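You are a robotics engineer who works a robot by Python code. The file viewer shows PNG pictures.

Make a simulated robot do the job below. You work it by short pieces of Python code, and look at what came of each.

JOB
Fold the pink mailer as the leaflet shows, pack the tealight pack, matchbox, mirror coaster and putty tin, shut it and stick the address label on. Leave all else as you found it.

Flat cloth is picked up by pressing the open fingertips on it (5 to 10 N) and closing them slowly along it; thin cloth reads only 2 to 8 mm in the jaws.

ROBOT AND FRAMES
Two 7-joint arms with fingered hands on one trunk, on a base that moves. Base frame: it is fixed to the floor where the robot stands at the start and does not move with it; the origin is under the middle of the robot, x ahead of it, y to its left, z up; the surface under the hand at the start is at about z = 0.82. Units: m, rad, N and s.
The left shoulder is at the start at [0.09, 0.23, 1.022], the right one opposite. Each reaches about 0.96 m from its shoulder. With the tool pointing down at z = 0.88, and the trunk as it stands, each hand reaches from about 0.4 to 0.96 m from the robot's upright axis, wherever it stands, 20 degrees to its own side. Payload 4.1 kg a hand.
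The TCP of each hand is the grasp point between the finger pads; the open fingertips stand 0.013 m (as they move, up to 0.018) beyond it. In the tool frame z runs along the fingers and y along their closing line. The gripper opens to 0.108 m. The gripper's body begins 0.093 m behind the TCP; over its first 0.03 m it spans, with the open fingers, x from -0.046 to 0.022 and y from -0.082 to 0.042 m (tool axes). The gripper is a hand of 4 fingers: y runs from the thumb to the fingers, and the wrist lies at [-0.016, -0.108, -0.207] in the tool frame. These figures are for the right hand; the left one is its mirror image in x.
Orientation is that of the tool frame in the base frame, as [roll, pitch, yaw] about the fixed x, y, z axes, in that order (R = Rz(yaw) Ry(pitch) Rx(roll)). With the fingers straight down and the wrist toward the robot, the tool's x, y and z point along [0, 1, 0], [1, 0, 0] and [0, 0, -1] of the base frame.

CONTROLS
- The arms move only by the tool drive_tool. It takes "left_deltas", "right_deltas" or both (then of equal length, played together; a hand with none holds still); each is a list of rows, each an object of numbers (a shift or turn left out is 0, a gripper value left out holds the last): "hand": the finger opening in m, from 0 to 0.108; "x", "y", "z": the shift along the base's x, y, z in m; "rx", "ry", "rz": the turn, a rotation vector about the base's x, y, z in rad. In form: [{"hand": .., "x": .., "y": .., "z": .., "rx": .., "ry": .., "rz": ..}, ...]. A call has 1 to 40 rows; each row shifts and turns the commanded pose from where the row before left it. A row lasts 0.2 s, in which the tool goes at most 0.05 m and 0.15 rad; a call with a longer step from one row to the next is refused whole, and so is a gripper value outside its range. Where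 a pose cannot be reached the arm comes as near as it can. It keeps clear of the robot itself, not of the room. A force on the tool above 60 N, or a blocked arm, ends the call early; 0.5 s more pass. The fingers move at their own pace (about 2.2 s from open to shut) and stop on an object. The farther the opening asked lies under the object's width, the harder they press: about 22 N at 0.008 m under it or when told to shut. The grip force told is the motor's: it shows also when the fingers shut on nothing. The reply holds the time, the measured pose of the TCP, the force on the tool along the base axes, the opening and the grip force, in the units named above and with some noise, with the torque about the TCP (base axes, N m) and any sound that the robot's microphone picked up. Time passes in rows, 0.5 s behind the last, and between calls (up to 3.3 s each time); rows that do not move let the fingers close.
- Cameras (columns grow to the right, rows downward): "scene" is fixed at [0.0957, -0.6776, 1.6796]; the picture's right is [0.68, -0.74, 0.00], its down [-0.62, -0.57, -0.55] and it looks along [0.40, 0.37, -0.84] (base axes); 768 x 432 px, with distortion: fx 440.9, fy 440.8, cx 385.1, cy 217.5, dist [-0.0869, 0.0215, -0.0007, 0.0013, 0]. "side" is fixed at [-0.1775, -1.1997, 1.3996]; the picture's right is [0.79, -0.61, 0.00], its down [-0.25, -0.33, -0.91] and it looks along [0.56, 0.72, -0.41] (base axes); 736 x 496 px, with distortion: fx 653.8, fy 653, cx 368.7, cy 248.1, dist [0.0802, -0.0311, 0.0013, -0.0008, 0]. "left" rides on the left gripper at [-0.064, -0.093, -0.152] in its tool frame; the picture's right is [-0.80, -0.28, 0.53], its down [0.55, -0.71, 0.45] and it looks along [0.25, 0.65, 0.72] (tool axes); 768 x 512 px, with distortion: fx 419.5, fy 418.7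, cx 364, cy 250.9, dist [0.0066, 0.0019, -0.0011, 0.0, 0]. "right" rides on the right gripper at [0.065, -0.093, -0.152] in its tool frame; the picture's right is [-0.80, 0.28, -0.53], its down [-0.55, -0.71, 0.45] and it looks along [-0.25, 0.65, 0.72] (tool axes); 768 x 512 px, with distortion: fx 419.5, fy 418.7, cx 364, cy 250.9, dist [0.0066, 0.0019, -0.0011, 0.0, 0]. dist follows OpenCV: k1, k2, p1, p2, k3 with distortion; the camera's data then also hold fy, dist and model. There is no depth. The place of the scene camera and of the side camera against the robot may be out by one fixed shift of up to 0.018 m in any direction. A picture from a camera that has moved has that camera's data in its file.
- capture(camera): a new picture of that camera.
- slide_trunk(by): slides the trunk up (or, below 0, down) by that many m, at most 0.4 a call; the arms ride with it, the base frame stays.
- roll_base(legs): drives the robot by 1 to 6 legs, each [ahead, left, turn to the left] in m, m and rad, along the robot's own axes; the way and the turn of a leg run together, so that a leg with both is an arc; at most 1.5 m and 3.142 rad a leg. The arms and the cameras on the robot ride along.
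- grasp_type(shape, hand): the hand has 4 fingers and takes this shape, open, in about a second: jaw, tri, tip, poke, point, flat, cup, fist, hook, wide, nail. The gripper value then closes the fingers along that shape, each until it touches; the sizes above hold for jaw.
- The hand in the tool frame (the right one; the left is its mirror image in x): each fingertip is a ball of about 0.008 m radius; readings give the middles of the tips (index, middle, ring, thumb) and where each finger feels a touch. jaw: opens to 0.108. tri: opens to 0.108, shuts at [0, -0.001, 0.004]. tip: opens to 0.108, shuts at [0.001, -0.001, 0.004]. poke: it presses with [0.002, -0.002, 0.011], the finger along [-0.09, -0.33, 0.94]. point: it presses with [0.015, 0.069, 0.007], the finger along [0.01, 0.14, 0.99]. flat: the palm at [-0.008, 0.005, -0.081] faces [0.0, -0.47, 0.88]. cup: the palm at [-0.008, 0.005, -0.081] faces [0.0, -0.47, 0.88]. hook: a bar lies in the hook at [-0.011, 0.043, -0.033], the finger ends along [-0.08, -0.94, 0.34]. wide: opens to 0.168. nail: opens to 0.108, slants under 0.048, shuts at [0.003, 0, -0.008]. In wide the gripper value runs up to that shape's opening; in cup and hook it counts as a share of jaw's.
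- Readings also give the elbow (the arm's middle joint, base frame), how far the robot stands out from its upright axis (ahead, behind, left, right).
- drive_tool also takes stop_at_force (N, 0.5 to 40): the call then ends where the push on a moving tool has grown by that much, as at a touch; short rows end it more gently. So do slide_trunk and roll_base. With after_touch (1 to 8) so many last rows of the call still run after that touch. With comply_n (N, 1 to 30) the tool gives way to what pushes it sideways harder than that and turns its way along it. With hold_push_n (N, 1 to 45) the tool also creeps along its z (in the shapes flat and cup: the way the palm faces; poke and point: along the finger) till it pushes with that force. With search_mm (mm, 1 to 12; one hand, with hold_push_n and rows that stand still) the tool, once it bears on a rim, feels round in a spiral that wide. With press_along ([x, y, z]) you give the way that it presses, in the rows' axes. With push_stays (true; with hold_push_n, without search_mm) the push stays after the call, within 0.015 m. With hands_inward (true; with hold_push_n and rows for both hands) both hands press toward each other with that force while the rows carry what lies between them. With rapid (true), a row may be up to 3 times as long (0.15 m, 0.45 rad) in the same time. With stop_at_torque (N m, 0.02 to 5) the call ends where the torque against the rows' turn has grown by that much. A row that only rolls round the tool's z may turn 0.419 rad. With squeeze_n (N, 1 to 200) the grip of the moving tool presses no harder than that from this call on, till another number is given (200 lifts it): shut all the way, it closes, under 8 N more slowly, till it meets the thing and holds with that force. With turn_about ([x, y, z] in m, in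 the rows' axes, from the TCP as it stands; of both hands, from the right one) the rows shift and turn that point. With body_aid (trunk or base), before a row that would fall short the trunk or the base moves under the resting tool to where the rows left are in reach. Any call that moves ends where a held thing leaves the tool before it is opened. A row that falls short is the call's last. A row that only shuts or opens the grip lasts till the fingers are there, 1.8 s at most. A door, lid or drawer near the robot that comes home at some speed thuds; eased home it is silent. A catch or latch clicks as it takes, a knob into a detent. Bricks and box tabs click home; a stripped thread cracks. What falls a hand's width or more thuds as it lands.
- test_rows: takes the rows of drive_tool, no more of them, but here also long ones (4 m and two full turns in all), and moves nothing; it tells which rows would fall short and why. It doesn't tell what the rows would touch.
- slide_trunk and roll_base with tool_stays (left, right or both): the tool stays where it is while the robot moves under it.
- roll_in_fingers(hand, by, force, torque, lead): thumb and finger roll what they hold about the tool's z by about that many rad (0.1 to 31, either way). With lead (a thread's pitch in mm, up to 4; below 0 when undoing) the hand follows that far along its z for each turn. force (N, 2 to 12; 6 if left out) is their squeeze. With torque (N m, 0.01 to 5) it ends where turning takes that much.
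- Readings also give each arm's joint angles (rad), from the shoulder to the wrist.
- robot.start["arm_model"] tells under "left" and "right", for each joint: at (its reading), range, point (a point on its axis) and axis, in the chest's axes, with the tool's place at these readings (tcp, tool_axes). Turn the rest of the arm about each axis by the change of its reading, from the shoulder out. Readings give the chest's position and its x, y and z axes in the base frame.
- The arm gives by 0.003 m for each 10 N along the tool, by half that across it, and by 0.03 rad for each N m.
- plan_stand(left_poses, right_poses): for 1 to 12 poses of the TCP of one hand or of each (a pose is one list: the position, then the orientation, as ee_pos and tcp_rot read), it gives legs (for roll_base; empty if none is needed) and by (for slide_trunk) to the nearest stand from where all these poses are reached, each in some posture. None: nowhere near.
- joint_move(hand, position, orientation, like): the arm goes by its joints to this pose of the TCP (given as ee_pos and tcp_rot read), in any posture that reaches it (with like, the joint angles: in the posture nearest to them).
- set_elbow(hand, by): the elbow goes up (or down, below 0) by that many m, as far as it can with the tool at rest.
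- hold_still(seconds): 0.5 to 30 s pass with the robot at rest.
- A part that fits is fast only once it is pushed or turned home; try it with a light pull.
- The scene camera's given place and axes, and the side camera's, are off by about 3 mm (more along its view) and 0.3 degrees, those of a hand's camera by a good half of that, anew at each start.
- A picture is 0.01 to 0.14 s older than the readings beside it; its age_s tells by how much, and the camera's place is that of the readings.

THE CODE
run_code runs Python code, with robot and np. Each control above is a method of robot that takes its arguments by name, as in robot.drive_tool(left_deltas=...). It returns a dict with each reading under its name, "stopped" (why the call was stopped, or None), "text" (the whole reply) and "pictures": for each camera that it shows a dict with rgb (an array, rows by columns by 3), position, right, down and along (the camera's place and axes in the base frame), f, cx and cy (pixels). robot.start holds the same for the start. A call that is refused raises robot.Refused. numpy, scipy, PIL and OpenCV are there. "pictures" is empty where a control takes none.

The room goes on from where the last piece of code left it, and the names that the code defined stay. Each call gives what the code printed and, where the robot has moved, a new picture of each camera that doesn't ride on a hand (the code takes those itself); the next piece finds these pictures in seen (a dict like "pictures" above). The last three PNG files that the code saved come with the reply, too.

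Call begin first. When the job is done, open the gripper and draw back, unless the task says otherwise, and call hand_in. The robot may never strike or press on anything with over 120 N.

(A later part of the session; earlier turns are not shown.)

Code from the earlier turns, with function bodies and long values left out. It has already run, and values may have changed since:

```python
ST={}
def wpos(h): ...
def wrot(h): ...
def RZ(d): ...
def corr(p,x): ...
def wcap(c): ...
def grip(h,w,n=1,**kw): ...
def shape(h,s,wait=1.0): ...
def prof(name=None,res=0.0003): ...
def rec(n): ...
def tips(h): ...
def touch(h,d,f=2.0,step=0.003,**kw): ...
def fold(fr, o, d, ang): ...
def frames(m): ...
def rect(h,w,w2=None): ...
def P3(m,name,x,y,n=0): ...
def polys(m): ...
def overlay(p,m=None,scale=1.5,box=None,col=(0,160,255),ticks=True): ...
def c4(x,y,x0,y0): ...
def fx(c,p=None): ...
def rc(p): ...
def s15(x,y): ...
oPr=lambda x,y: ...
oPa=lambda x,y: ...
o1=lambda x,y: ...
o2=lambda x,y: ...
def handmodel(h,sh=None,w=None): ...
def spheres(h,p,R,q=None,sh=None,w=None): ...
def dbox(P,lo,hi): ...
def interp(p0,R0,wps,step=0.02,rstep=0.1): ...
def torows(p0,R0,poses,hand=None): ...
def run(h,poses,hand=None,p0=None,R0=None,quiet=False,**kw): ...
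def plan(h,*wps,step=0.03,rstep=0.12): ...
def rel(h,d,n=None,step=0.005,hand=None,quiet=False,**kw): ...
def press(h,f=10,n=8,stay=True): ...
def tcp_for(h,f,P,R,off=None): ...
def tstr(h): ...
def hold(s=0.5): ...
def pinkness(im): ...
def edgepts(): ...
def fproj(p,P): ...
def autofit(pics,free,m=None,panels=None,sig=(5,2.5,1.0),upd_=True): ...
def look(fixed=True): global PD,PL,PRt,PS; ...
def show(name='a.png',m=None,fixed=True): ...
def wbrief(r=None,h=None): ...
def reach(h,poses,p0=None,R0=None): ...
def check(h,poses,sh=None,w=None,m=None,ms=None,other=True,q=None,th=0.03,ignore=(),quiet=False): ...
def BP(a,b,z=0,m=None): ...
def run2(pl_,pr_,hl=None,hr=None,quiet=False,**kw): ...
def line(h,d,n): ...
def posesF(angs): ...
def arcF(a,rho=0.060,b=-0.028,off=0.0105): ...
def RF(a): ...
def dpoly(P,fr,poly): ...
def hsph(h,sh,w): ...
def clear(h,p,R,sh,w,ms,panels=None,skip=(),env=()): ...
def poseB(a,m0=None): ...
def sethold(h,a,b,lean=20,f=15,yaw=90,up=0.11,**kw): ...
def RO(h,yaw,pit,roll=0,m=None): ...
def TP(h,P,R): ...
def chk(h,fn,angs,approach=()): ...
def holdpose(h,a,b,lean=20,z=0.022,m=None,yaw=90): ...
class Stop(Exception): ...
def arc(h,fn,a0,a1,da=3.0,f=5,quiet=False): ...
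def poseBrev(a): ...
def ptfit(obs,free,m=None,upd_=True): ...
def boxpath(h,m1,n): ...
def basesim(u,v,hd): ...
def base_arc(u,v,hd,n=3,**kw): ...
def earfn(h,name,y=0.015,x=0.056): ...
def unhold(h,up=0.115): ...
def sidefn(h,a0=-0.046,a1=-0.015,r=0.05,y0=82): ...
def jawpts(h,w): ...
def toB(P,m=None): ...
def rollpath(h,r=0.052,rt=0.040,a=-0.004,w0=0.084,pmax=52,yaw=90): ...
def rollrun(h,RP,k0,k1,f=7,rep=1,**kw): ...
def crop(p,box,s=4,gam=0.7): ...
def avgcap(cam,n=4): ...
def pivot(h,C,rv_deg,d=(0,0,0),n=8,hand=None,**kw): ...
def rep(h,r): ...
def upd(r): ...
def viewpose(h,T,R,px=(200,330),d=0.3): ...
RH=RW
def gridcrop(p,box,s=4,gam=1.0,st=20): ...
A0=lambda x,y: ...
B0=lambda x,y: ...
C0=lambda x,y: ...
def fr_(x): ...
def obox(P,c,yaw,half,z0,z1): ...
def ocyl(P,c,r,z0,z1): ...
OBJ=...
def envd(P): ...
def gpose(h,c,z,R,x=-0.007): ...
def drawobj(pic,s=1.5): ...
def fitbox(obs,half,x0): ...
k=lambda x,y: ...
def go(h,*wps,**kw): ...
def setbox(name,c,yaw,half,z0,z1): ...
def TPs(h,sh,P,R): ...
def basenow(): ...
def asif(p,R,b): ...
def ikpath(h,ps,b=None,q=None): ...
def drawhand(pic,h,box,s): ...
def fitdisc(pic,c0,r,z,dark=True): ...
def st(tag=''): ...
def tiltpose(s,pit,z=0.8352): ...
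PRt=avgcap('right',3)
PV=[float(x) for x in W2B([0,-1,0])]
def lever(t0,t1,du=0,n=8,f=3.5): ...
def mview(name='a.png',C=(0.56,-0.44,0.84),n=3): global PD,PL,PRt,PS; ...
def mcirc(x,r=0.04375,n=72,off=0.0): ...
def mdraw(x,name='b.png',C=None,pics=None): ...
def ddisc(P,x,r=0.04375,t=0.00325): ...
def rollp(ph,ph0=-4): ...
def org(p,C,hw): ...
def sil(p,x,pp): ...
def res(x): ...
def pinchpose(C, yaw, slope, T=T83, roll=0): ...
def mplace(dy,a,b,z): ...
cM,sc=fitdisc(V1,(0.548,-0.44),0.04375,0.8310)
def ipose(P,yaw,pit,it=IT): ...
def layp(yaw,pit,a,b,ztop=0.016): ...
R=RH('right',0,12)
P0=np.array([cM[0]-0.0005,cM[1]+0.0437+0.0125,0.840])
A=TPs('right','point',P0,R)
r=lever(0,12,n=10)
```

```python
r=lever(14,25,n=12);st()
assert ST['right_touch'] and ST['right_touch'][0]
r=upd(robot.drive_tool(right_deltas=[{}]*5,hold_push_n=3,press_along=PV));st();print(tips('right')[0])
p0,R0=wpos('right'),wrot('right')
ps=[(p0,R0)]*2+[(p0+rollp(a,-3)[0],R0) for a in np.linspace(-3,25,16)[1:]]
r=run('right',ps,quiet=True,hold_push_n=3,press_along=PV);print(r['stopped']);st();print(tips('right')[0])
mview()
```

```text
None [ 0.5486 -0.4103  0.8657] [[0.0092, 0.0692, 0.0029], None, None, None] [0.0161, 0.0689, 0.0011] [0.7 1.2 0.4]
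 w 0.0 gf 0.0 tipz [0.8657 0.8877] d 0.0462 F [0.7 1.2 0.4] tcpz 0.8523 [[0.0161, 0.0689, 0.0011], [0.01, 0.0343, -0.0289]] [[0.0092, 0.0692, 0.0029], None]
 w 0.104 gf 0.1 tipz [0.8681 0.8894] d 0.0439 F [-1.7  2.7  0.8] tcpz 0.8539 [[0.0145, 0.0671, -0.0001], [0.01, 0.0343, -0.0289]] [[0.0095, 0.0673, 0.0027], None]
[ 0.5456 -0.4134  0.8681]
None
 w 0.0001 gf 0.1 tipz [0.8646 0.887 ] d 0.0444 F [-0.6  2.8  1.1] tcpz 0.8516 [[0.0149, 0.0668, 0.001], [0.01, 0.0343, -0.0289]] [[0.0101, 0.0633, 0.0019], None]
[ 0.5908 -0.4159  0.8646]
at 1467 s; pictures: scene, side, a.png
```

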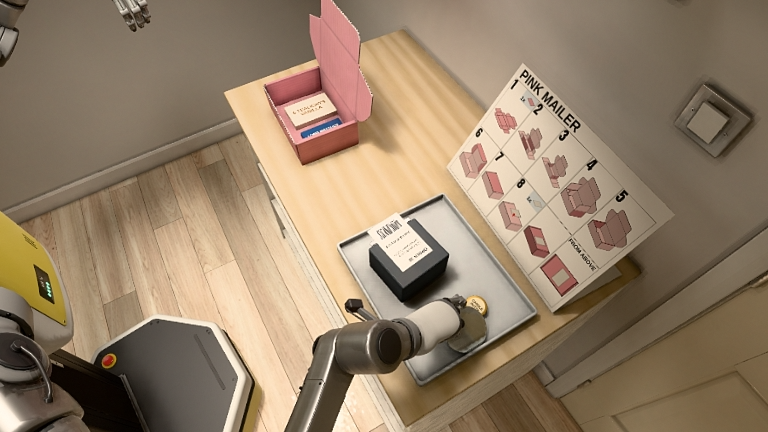

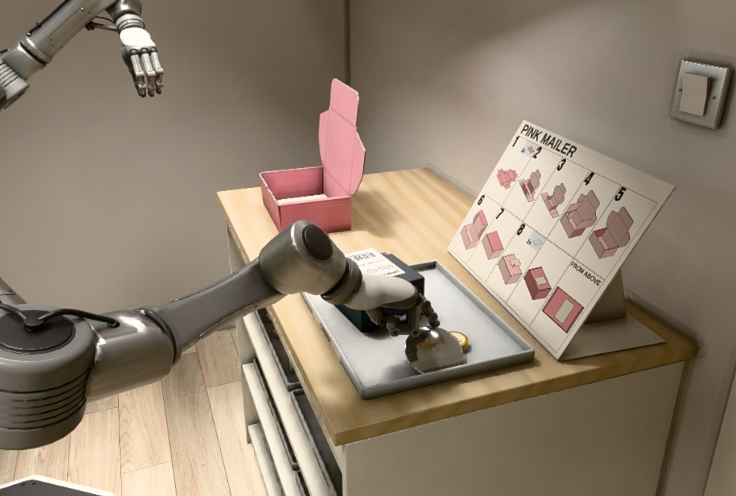

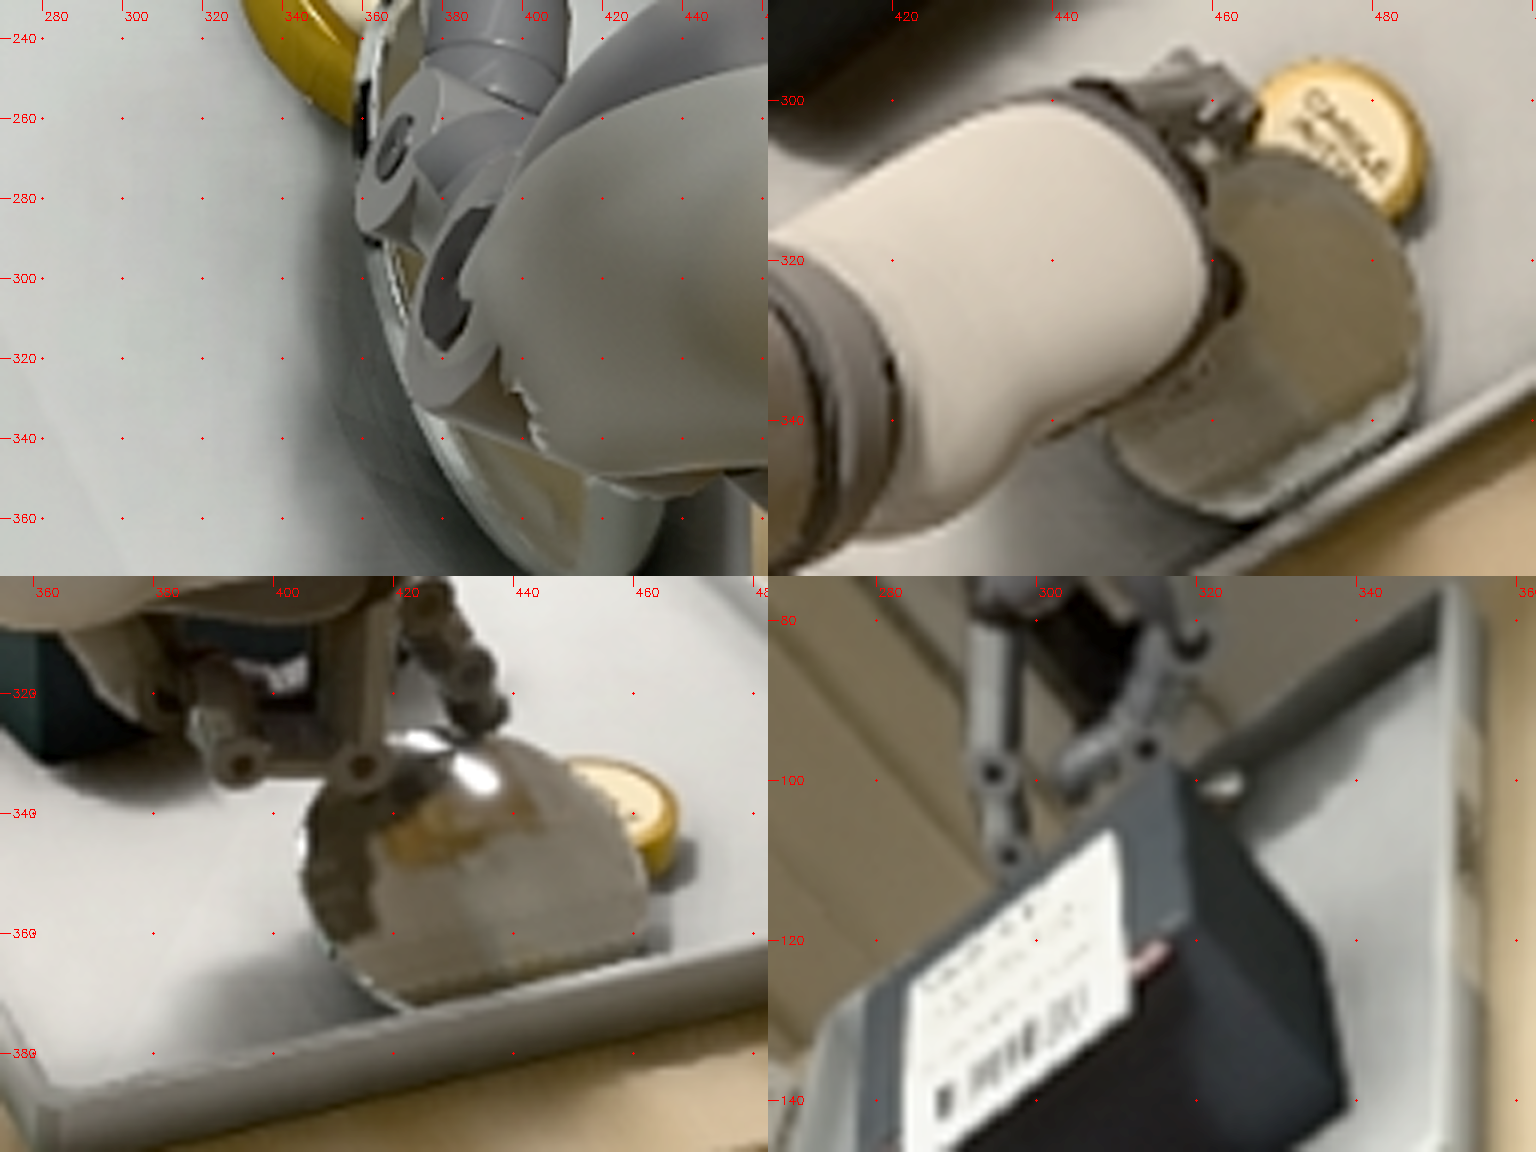

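```python
r=lever(24,16.5,n=8,f=2.0);st()
r=rel('right',(0.001,0.005,-0.001),n=8,quiet=True)
r=rel('right',(0.0,0.006,0.002),n=4,quiet=True)
r=rel('right',(-0.01,0.0,0.08),step=0.01,quiet=True);st()
OBJ['mirror']=('c',(0.572,-0.454),0.0437,0.826,0.85)
R=RH('right',0,0);go('right',(np.array([0.60,-0.478,0.94]),R))
shape('right','tip');grip('right',0.03)
V1=avgcap('right',3);PD=avgcap('side',4)
x0=np.array([0.572,-0.454,0.838,7.5,-8.5])
mdraw(x0,pics=((V1,128,3),(PD,64,6)))
```

```text
None [ 0.5929 -0.412   0.8543] [[0.0096, 0.0651, 0.0012], None, None, None] [0.0156, 0.0672, 0.0007] [0.5 3.5 0.2]
 w 0.0001 gf 0.0 tipz [0.8543 0.8763] d 0.0446 F [0.5 3.5 0.2] tcpz 0.8409 [[0.0156, 0.0672, 0.0007], [0.01, 0.0343, -0.0289]] [[0.0096, 0.0651, 0.0012], None]
 w 0.0 gf 0.1 tipz [0.9368 0.9581] d 0.0431 F [0.2 0.6 0.8] tcpz 0.9227 [[0.0139, 0.0663, -0.0003], [0.01, 0.0343, -0.0289]] None
  chk right n 4 jm 0.60  
R p [ 0.6011 -0.479   0.9384] y [ 1.   -0.   -0.01] z [-0.01  0.01 -1.  ] F [ 0.5 -0.3 -0.6] w 0.0 q [ 0.9   1.27 -0.7   1.51  1.14 -1.15  0.57] touch []
at 1480 s; pictures: scene, side, b.png
```

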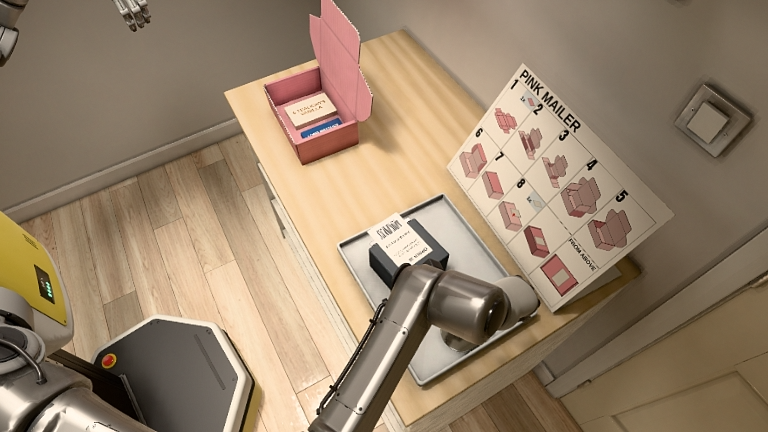

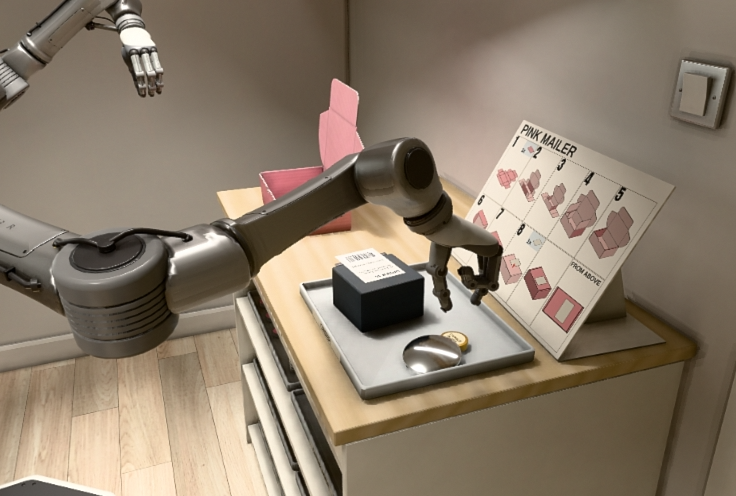

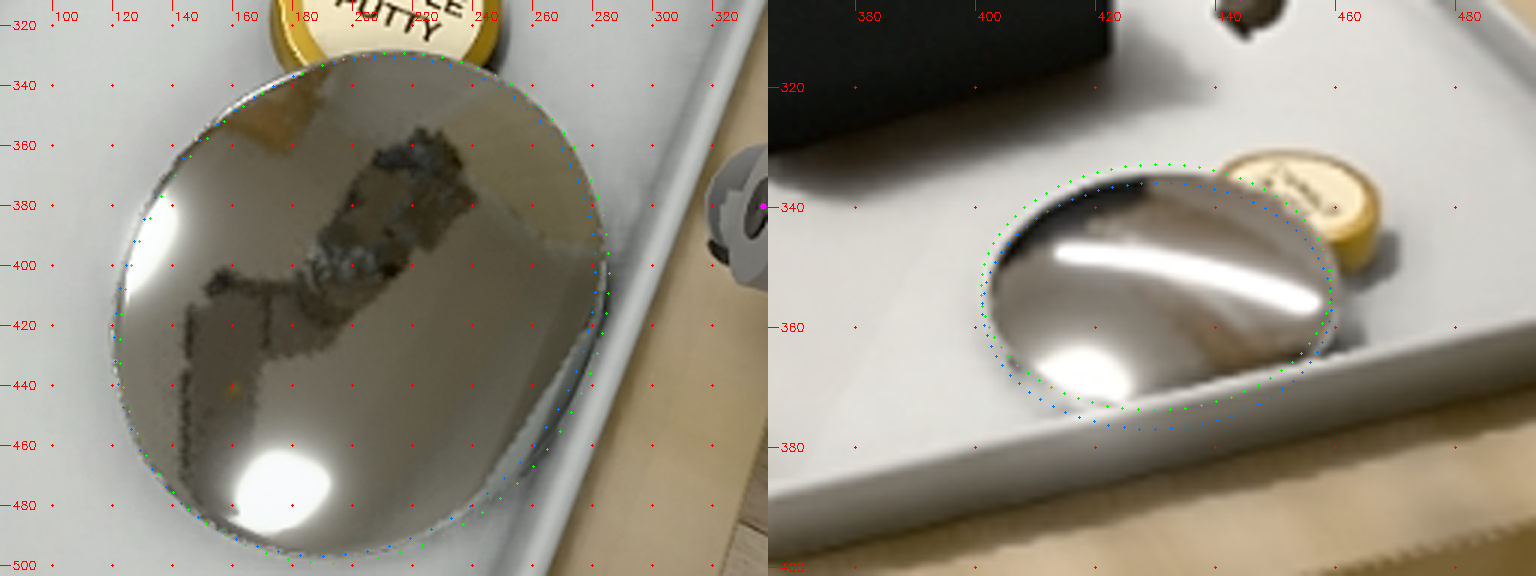

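```python
grip('right',0.04);hold(0.5);print(ST['right_fingertips'])
IT=np.array([0.0007,0.0279,0.0036]);XM=np.array([0.5722,-0.4535,0.838,6.5,-9.2]);OBJ.pop('mirror',None)
YW=80;dY=RZ(YW).apply([1,0,0]);low=np.array([XM[0],XM[1],0.826])-dY*0.0437
def under(th,s,pit,r=0.006):
    t=np.radians(th);P=low+dY*(0.0065*np.sin(t)+s*np.cos(t)+r*np.sin(t))+[0,0,s*np.sin(t)-r*np.cos(t)]
    return ipose(P,YW,pit,IT)
def mstate(th):
    t=np.radians(th);c=low+dY*(0.0065*np.sin(t)+0.0437*np.cos(t)-0.00325*np.sin(t))+[0,0,0.0437*np.sin(t)+0.00325*np.cos(t)]
    ax=np.cross(dY,[0,0,1])*th;return np.r_[c,ax[0],ax[1]]
A=ipose(low+dY*(0.0875+0.0085)+[0,0,0.0098],YW,-28,IT);B=ipose(low+dY*(0.0875-0.005)+[0,0,0.0098],YW,-28,IT)
WP=[A,B,under(18,0.079,-33),under(25,0.076,-39),under(32,0.074,-45)]
for (p,R),x in zip(WP,[XM,mstate(14),mstate(18),mstate(25),mstate(32)]):
    P,r,N=spheres('right',p,R,None,'tip',0.04);D=ddisc(P,x)-r;o=np.argsort(D);seen_={}
    for j in o: seen_.setdefault(N[j][:3],round(D[j]*1e3,1))
    E=envd(P);print((p+R.apply(IT)).round(4),seen_,{k_:round(float((E[k_]-r).min())*1e3) for k_ in('disp','tin','floor','rimR')})
ps=plan('right',(A[0]+[0,-0.02,0.10],A[1]),(A[0]+[0,0,0.03],A[1]),*WP);check('right',ps,w=0.04);print(reach('right',ps))
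```

```text
[[0.0, 0.0274, 0.0036], [-0.0091, -0.0038, -0.0511], [-0.0268, -0.0071, -0.0604], [-0.0019, -0.028, 0.0026]]
[ 0.5813 -0.402   0.8358] {'idx': np.float64(1.9), 'thu': np.float64(12.1), 'mid': np.float64(23.1), 'rin': np.float64(31.0), 'pal': np.float64(77.8), 'fla': np.float64(136.7), 'cam': np.float64(173.9)} {'disp': 13, 'tin': 15, 'floor': 2, 'rimR': 44}
[ 0.5789 -0.4153  0.8358] {'idx': np.float64(-1.3), 'mid': np.float64(12.5), 'thu': np.float64(13.3), 'rin': np.float64(21.5), 'pal': np.float64(67.0), 'fla': np.float64(132.5), 'cam': np.float64(166.1)} {'disp': 25, 'tin': 11, 'floor': 2, 'rimR': 32}
[ 0.5783 -0.4187  0.8447] {'idx': np.float64(-3.8), 'mid': np.float64(14.6), 'thu': np.float64(23.3), 'rin': np.float64(23.7), 'pal': np.float64(69.3), 'fla': np.float64(135.4), 'cam': np.float64(170.8)} {'disp': 24, 'tin': 10, 'floor': 10, 'rimR': 39}
[ 0.5775 -0.4235  0.8527] {'idx': np.float64(-2.7), 'mid': np.float64(13.5), 'rin': np.float64(23.2), 'thu': np.float64(29.9), 'pal': np.float64(67.9), 'fla': np.float64(133.5), 'cam': np.float64(170.2)} {'disp': 23, 'tin': 13, 'floor': 18, 'rimR': 48}
[ 0.5767 -0.4282  0.8601] {'idx': np.float64(-2.0), 'mid': np.float64(13.8), 'rin': np.float64(23.4), 'thu': np.float64(34.0), 'pal': np.float64(67.8), 'fla': np.float64(132.0), 'cam': np.float64(169.1)} {'disp': 22, 'tin': 18, 'floor': 26, 'rimR': 57}
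  chk right n 21 jm 0.29  floor:2(idxTIP@16) table:7(idxTIP@16) tin:10(idxTIP@18) disp:13(idx0@16)
True
at 1481 s; pictures: scene, side
```

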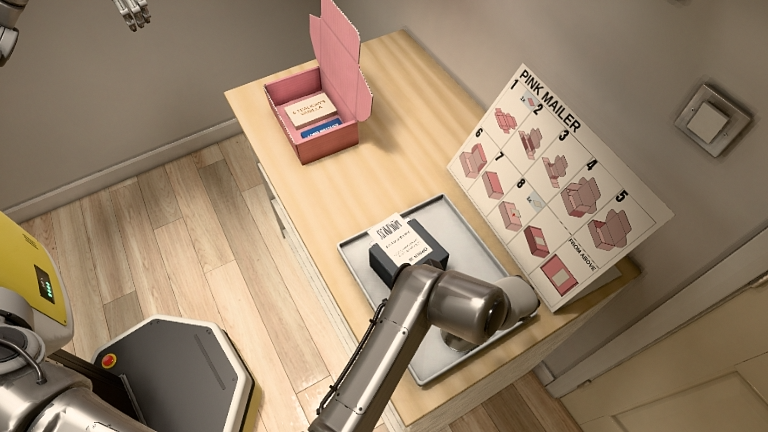

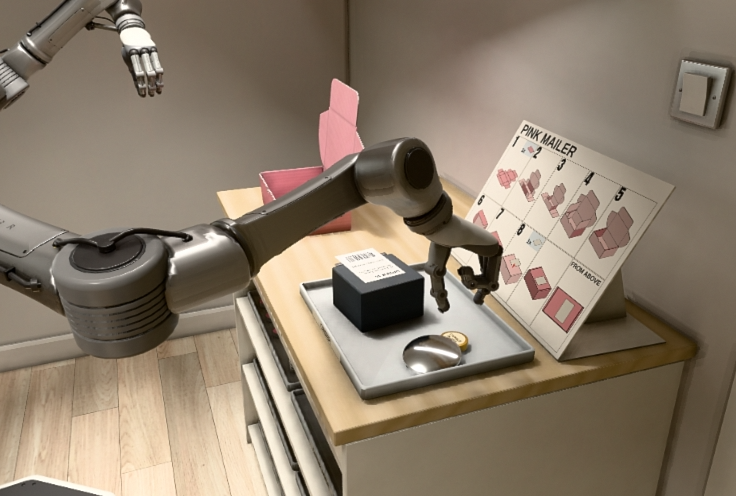

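```python
A2=(A[0]+dY*0.002,A[1])
go('right',(A2[0]+[0,-0.02,0.10],A2[1]),(A2[0]+[0,0,0.04],A2[1]),step=0.02)
go('right',(A2[0]+[0,0,0.006],A2[1]),step=0.005,stop_at_force=3);print(tips('right')[0])
r=touch('right',(0,0,-0.010),f=2.0,step=0.001);print(r['stopped']);hold(0.6);st();print(tips('right')[0])
mview(C=(0.578,-0.43,0.845))
```

```text
chk right n 17 jm 0.30  disp:27(idx0@16)
R p [ 0.5785 -0.4229  0.8894] y [ 0.15  0.87 -0.47] z [-0.08 -0.46 -0.88] F [0.4 0.1 0.4] w 0.0387 q [ 1.18  0.97 -0.87  1.07  1.5  -1.63 -0.96] touch []
  chk right n 7 jm 0.39  floor:8(idxTIP@6) table:13(idxTIP@6) disp:14(idx0@6) tin:16(idxTIP@6)
R p [ 0.5789 -0.4219  0.8595] y [ 0.15  0.87 -0.47] z [-0.08 -0.47 -0.88] F [-0.1 -0.6  0.4] w 0.0387 q [ 1.14  0.96 -0.89  1.08  1.5  -1.57 -0.96] touch []
[ 0.583  -0.3994  0.8426]
stopped in row 10 (right hand): the force on the tool changed by as much as was asked; the commanded pose now lies on the row's line, as far along as the tool got
 w 0.0385 gf 0.0 tipz [0.8361 0.8628] d 0.0544 F [ 0.3 -0.5 -0.4] tcpz 0.8518 [[0.0002, 0.0263, 0.0037], [-0.0019, -0.028, 0.0026]] None
[ 0.5813 -0.3996  0.8361]
at 1491 s; pictures: scene, side, a.png
```

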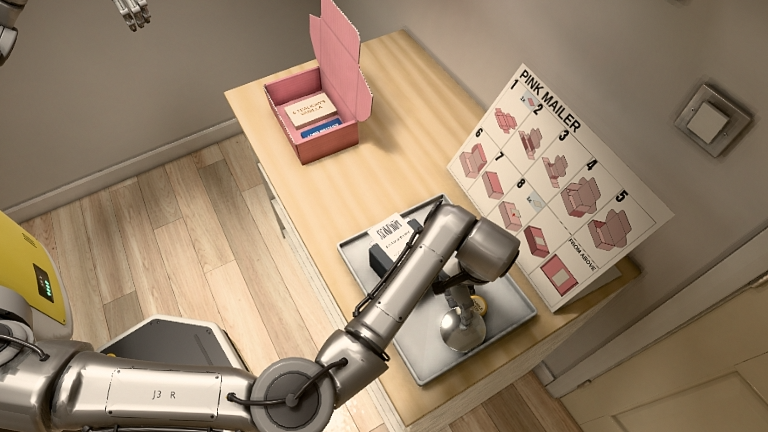

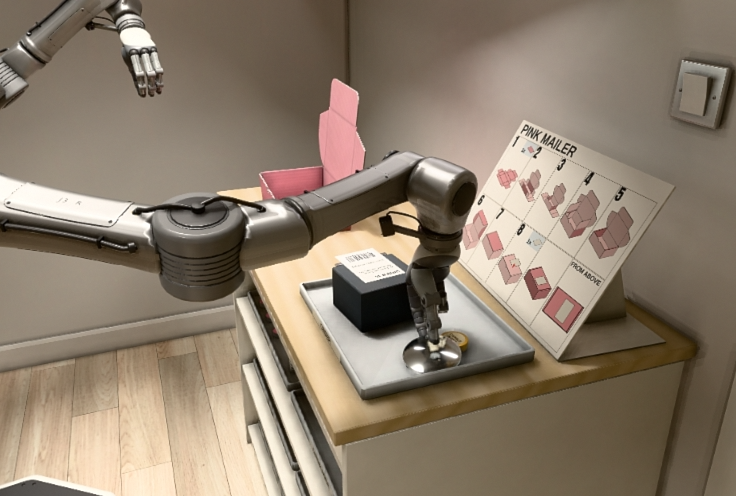

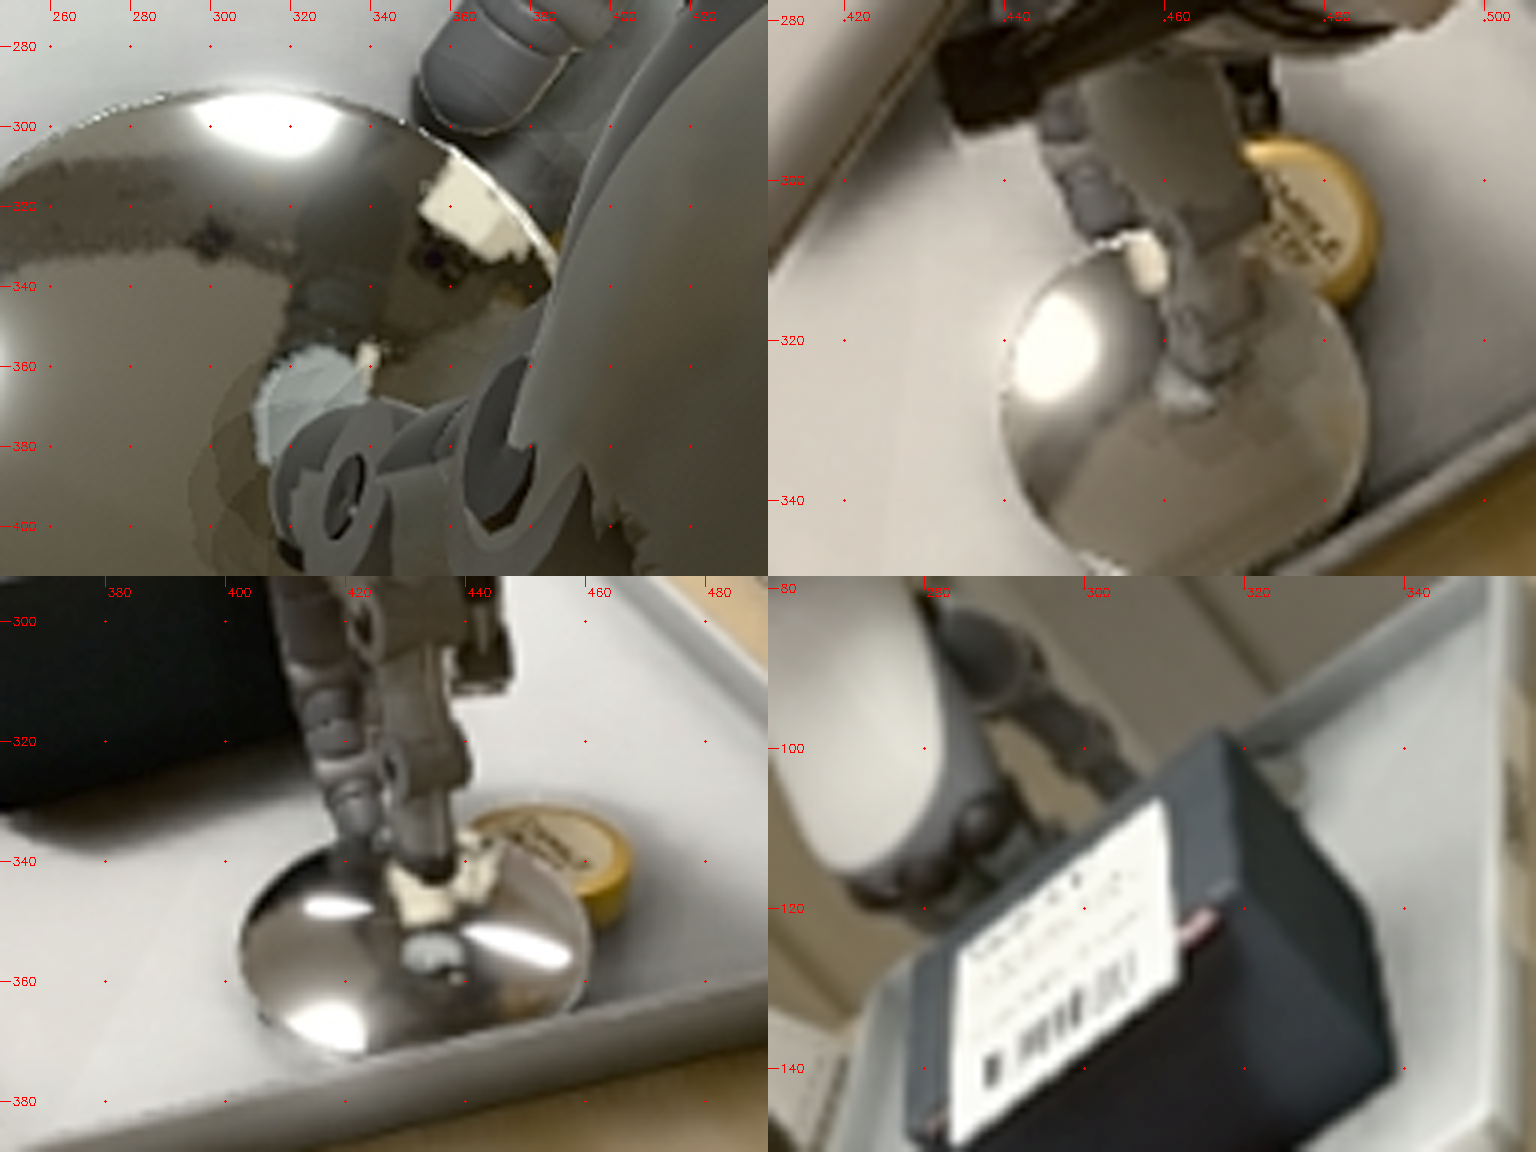

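```python
r=touch('right',-dY*0.015+[0,0,0.0003],f=3.0,step=0.0015);print(r['stopped']);hold(0.6);st();print(tips('right')[0])
mview(C=(0.578,-0.43,0.845))
```

```text
stopped in row 9 (right hand): the force on the tool changed by as much as was asked; the commanded pose now lies on the row's line, as far along as the tool got
 w 0.0386 gf 0.0 tipz [0.8354 0.8626] d 0.0546 F [ 0.4 -0.8  3.2] tcpz 0.8517 [[0.0002, 0.0265, 0.0043], [-0.0019, -0.028, 0.0026]] [[0.0035, 0.0287, 0.0133], None]
[ 0.5808 -0.4084  0.8354]
at 1494 s; pictures: scene, side, a.png
```

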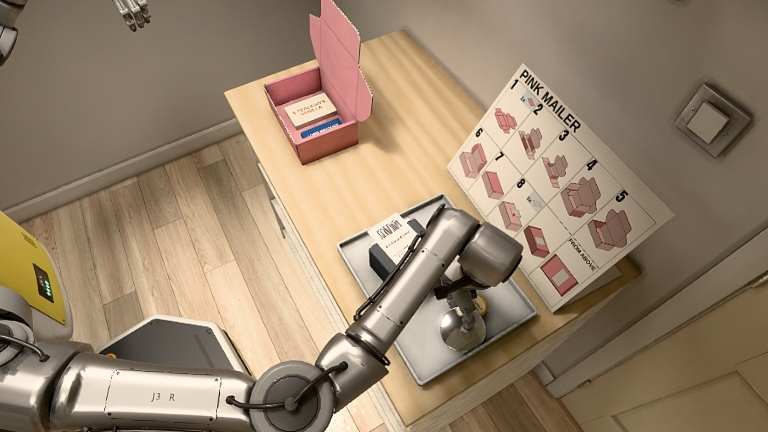

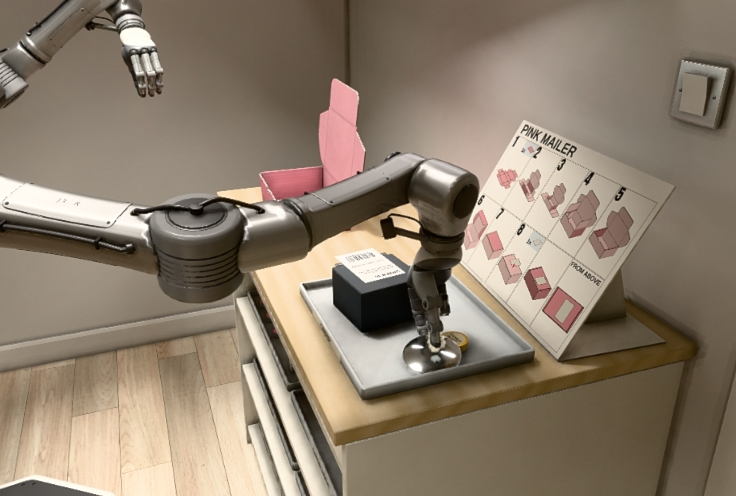

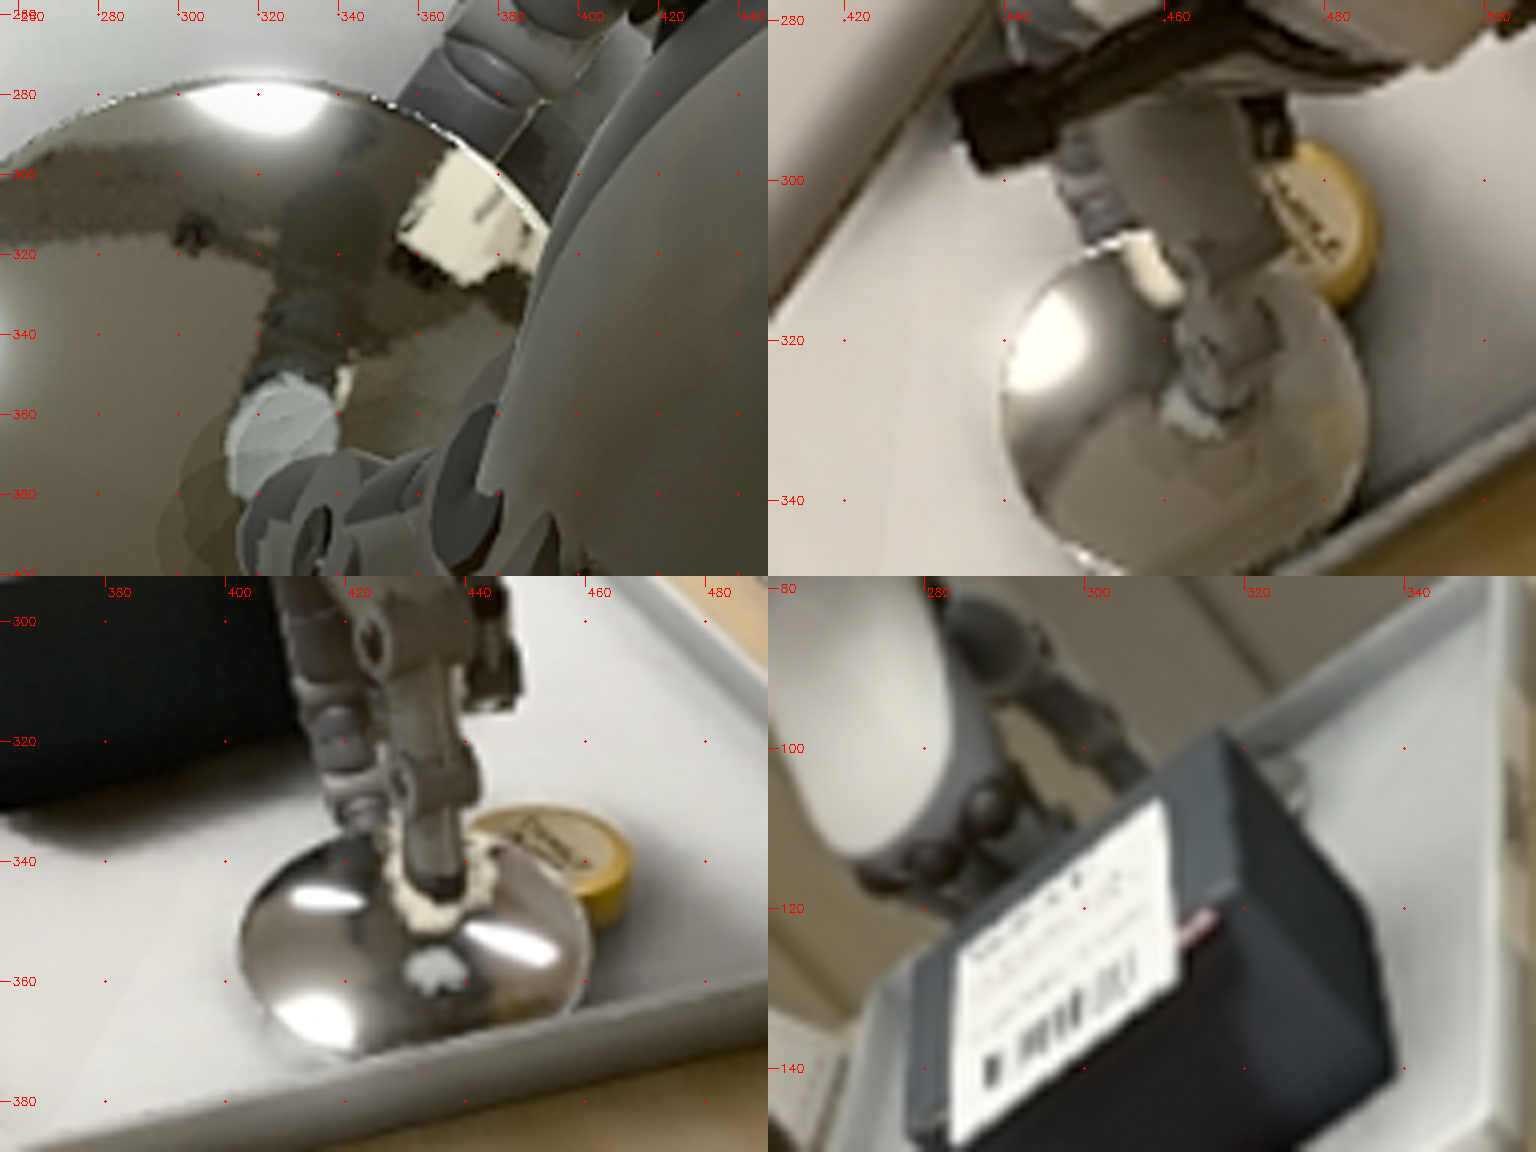

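```python
rel('right',(0,0,0.001),n=1,quiet=True);st()
r=touch('right',-dY*0.008+[0,0,0.0005],f=3.0,step=0.001);print(r['stopped']);hold(0.6);st();print(tips('right')[0])
mview(C=(0.578,-0.43,0.845))
```

```text
w 0.0409 gf 0.0 tipz [0.835  0.8626] d 0.0555 F [ 0.7 -0.4  1.5] tcpz 0.8516 [[0.0008, 0.0274, 0.0041], [-0.0019, -0.028, 0.0026]] [[0.0029, 0.0299, 0.0122], None]
None
 w 0.0393 gf 0.1 tipz [0.837  0.8642] d 0.0549 F [ 0.4  0.  -0.2] tcpz 0.8532 [[0.0004, 0.0268, 0.004], [-0.0019, -0.028, 0.0026]] None
[ 0.5799 -0.4164  0.837 ]
at 1498 s; pictures: scene, side, a.png
```

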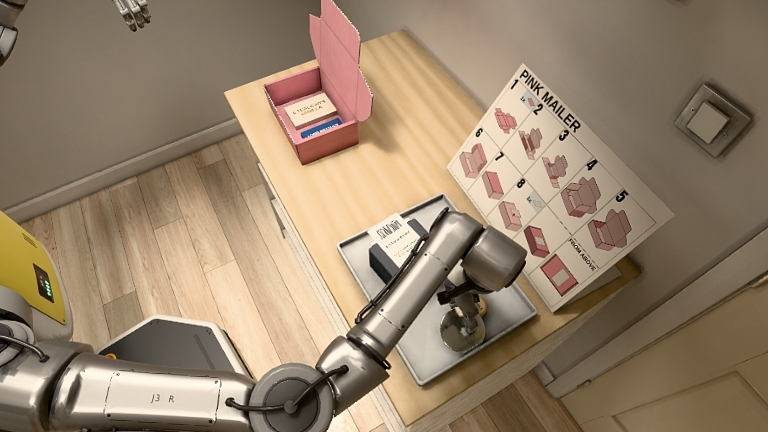

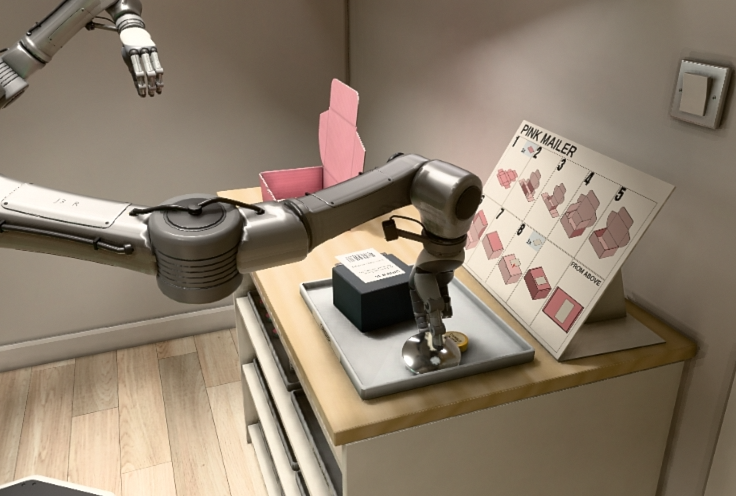

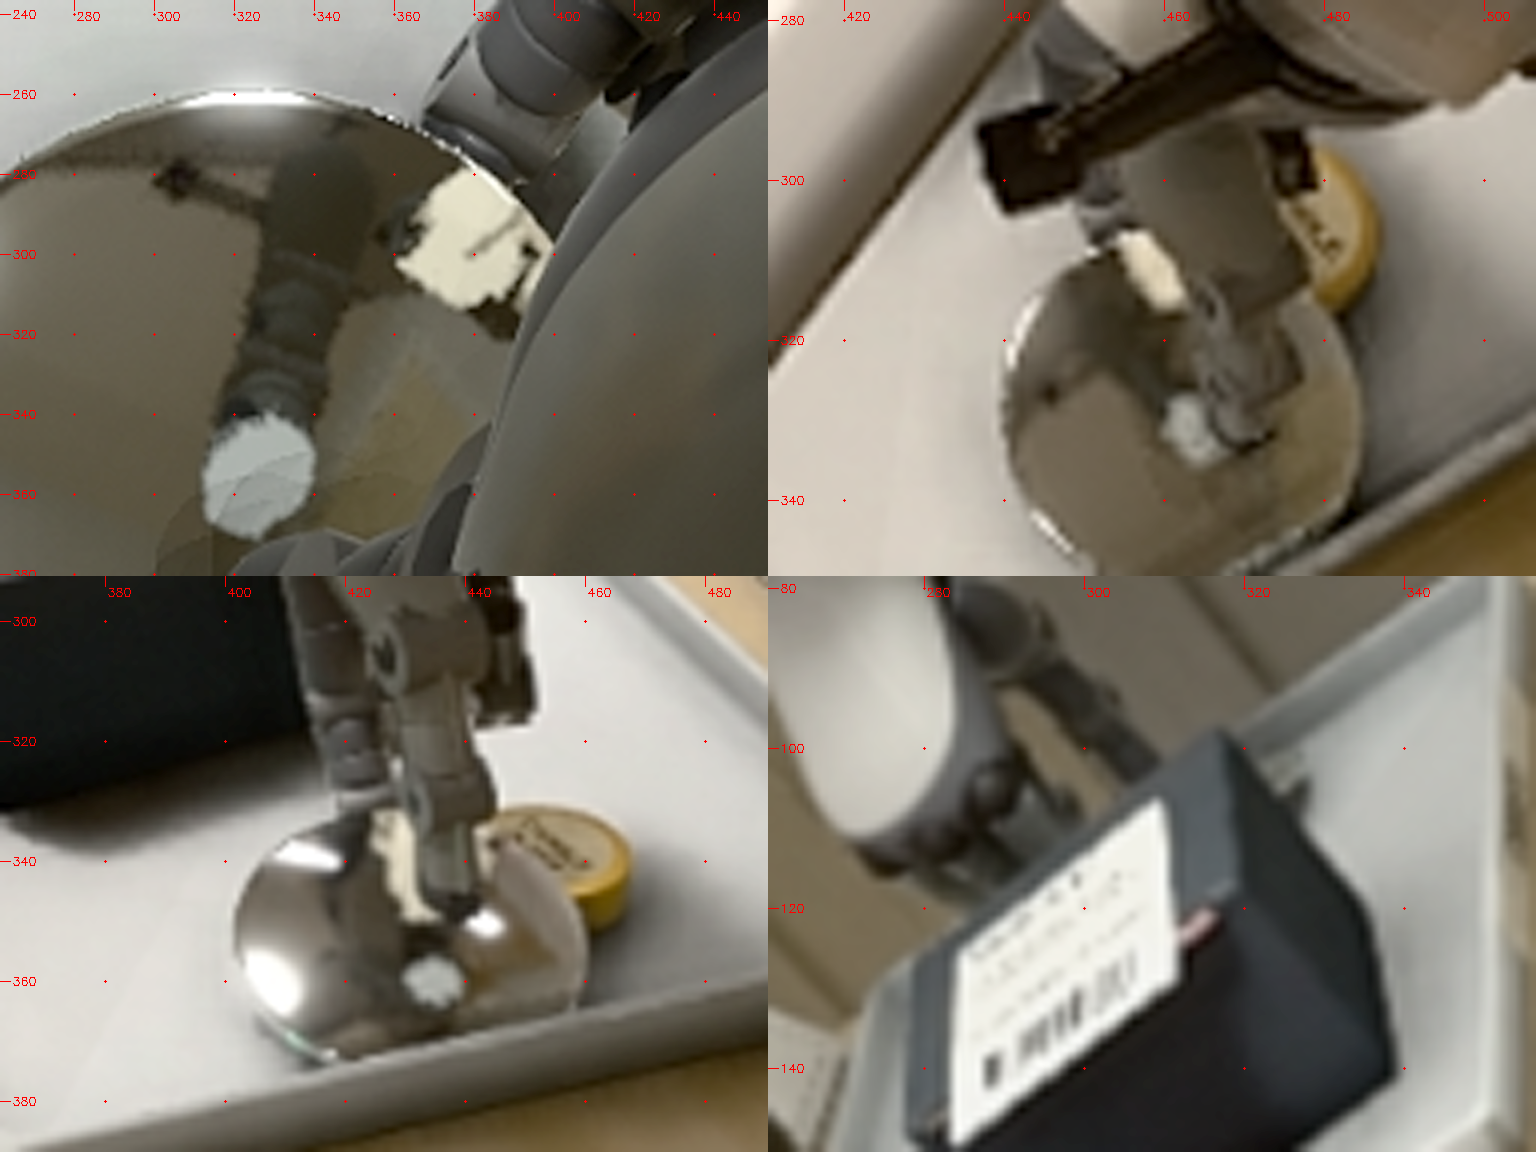

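```python
ps=plan('right',under(18,0.079,-33),under(25,0.0765,-39),under(32,0.074,-45),step=0.003,rstep=0.03);print(len(ps))
r=run('right',ps,stop_at_force=3.5);hold(0.6);st();print(tips('right')[0])
mview(C=(0.578,-0.44,0.855));mdraw(mstate(32),pics=((PRt,128,3),(PD,64,6)))
```

```text
12
R p [ 0.5741 -0.4448  0.8832] y [ 0.12  0.7  -0.7 ] z [-0.13 -0.69 -0.71] F [ 0.1  0.9 -0.4] w 0.0368 q [ 1.21  0.93 -1.01  1.08  1.34 -1.7  -0.9 ] touch [0]
 w 0.0399 gf 0.1 tipz [0.8615 0.901 ] d 0.0547 F [ 0.6 -0.4 -1. ] tcpz 0.8832 [[0.0008, 0.0266, 0.0043], [-0.0019, -0.028, 0.0026]] [[0.0012, 0.0207, 0.0029], None]
[ 0.5762 -0.429   0.8615]
at 1501 s; pictures: scene, side, a.png, b.png
```

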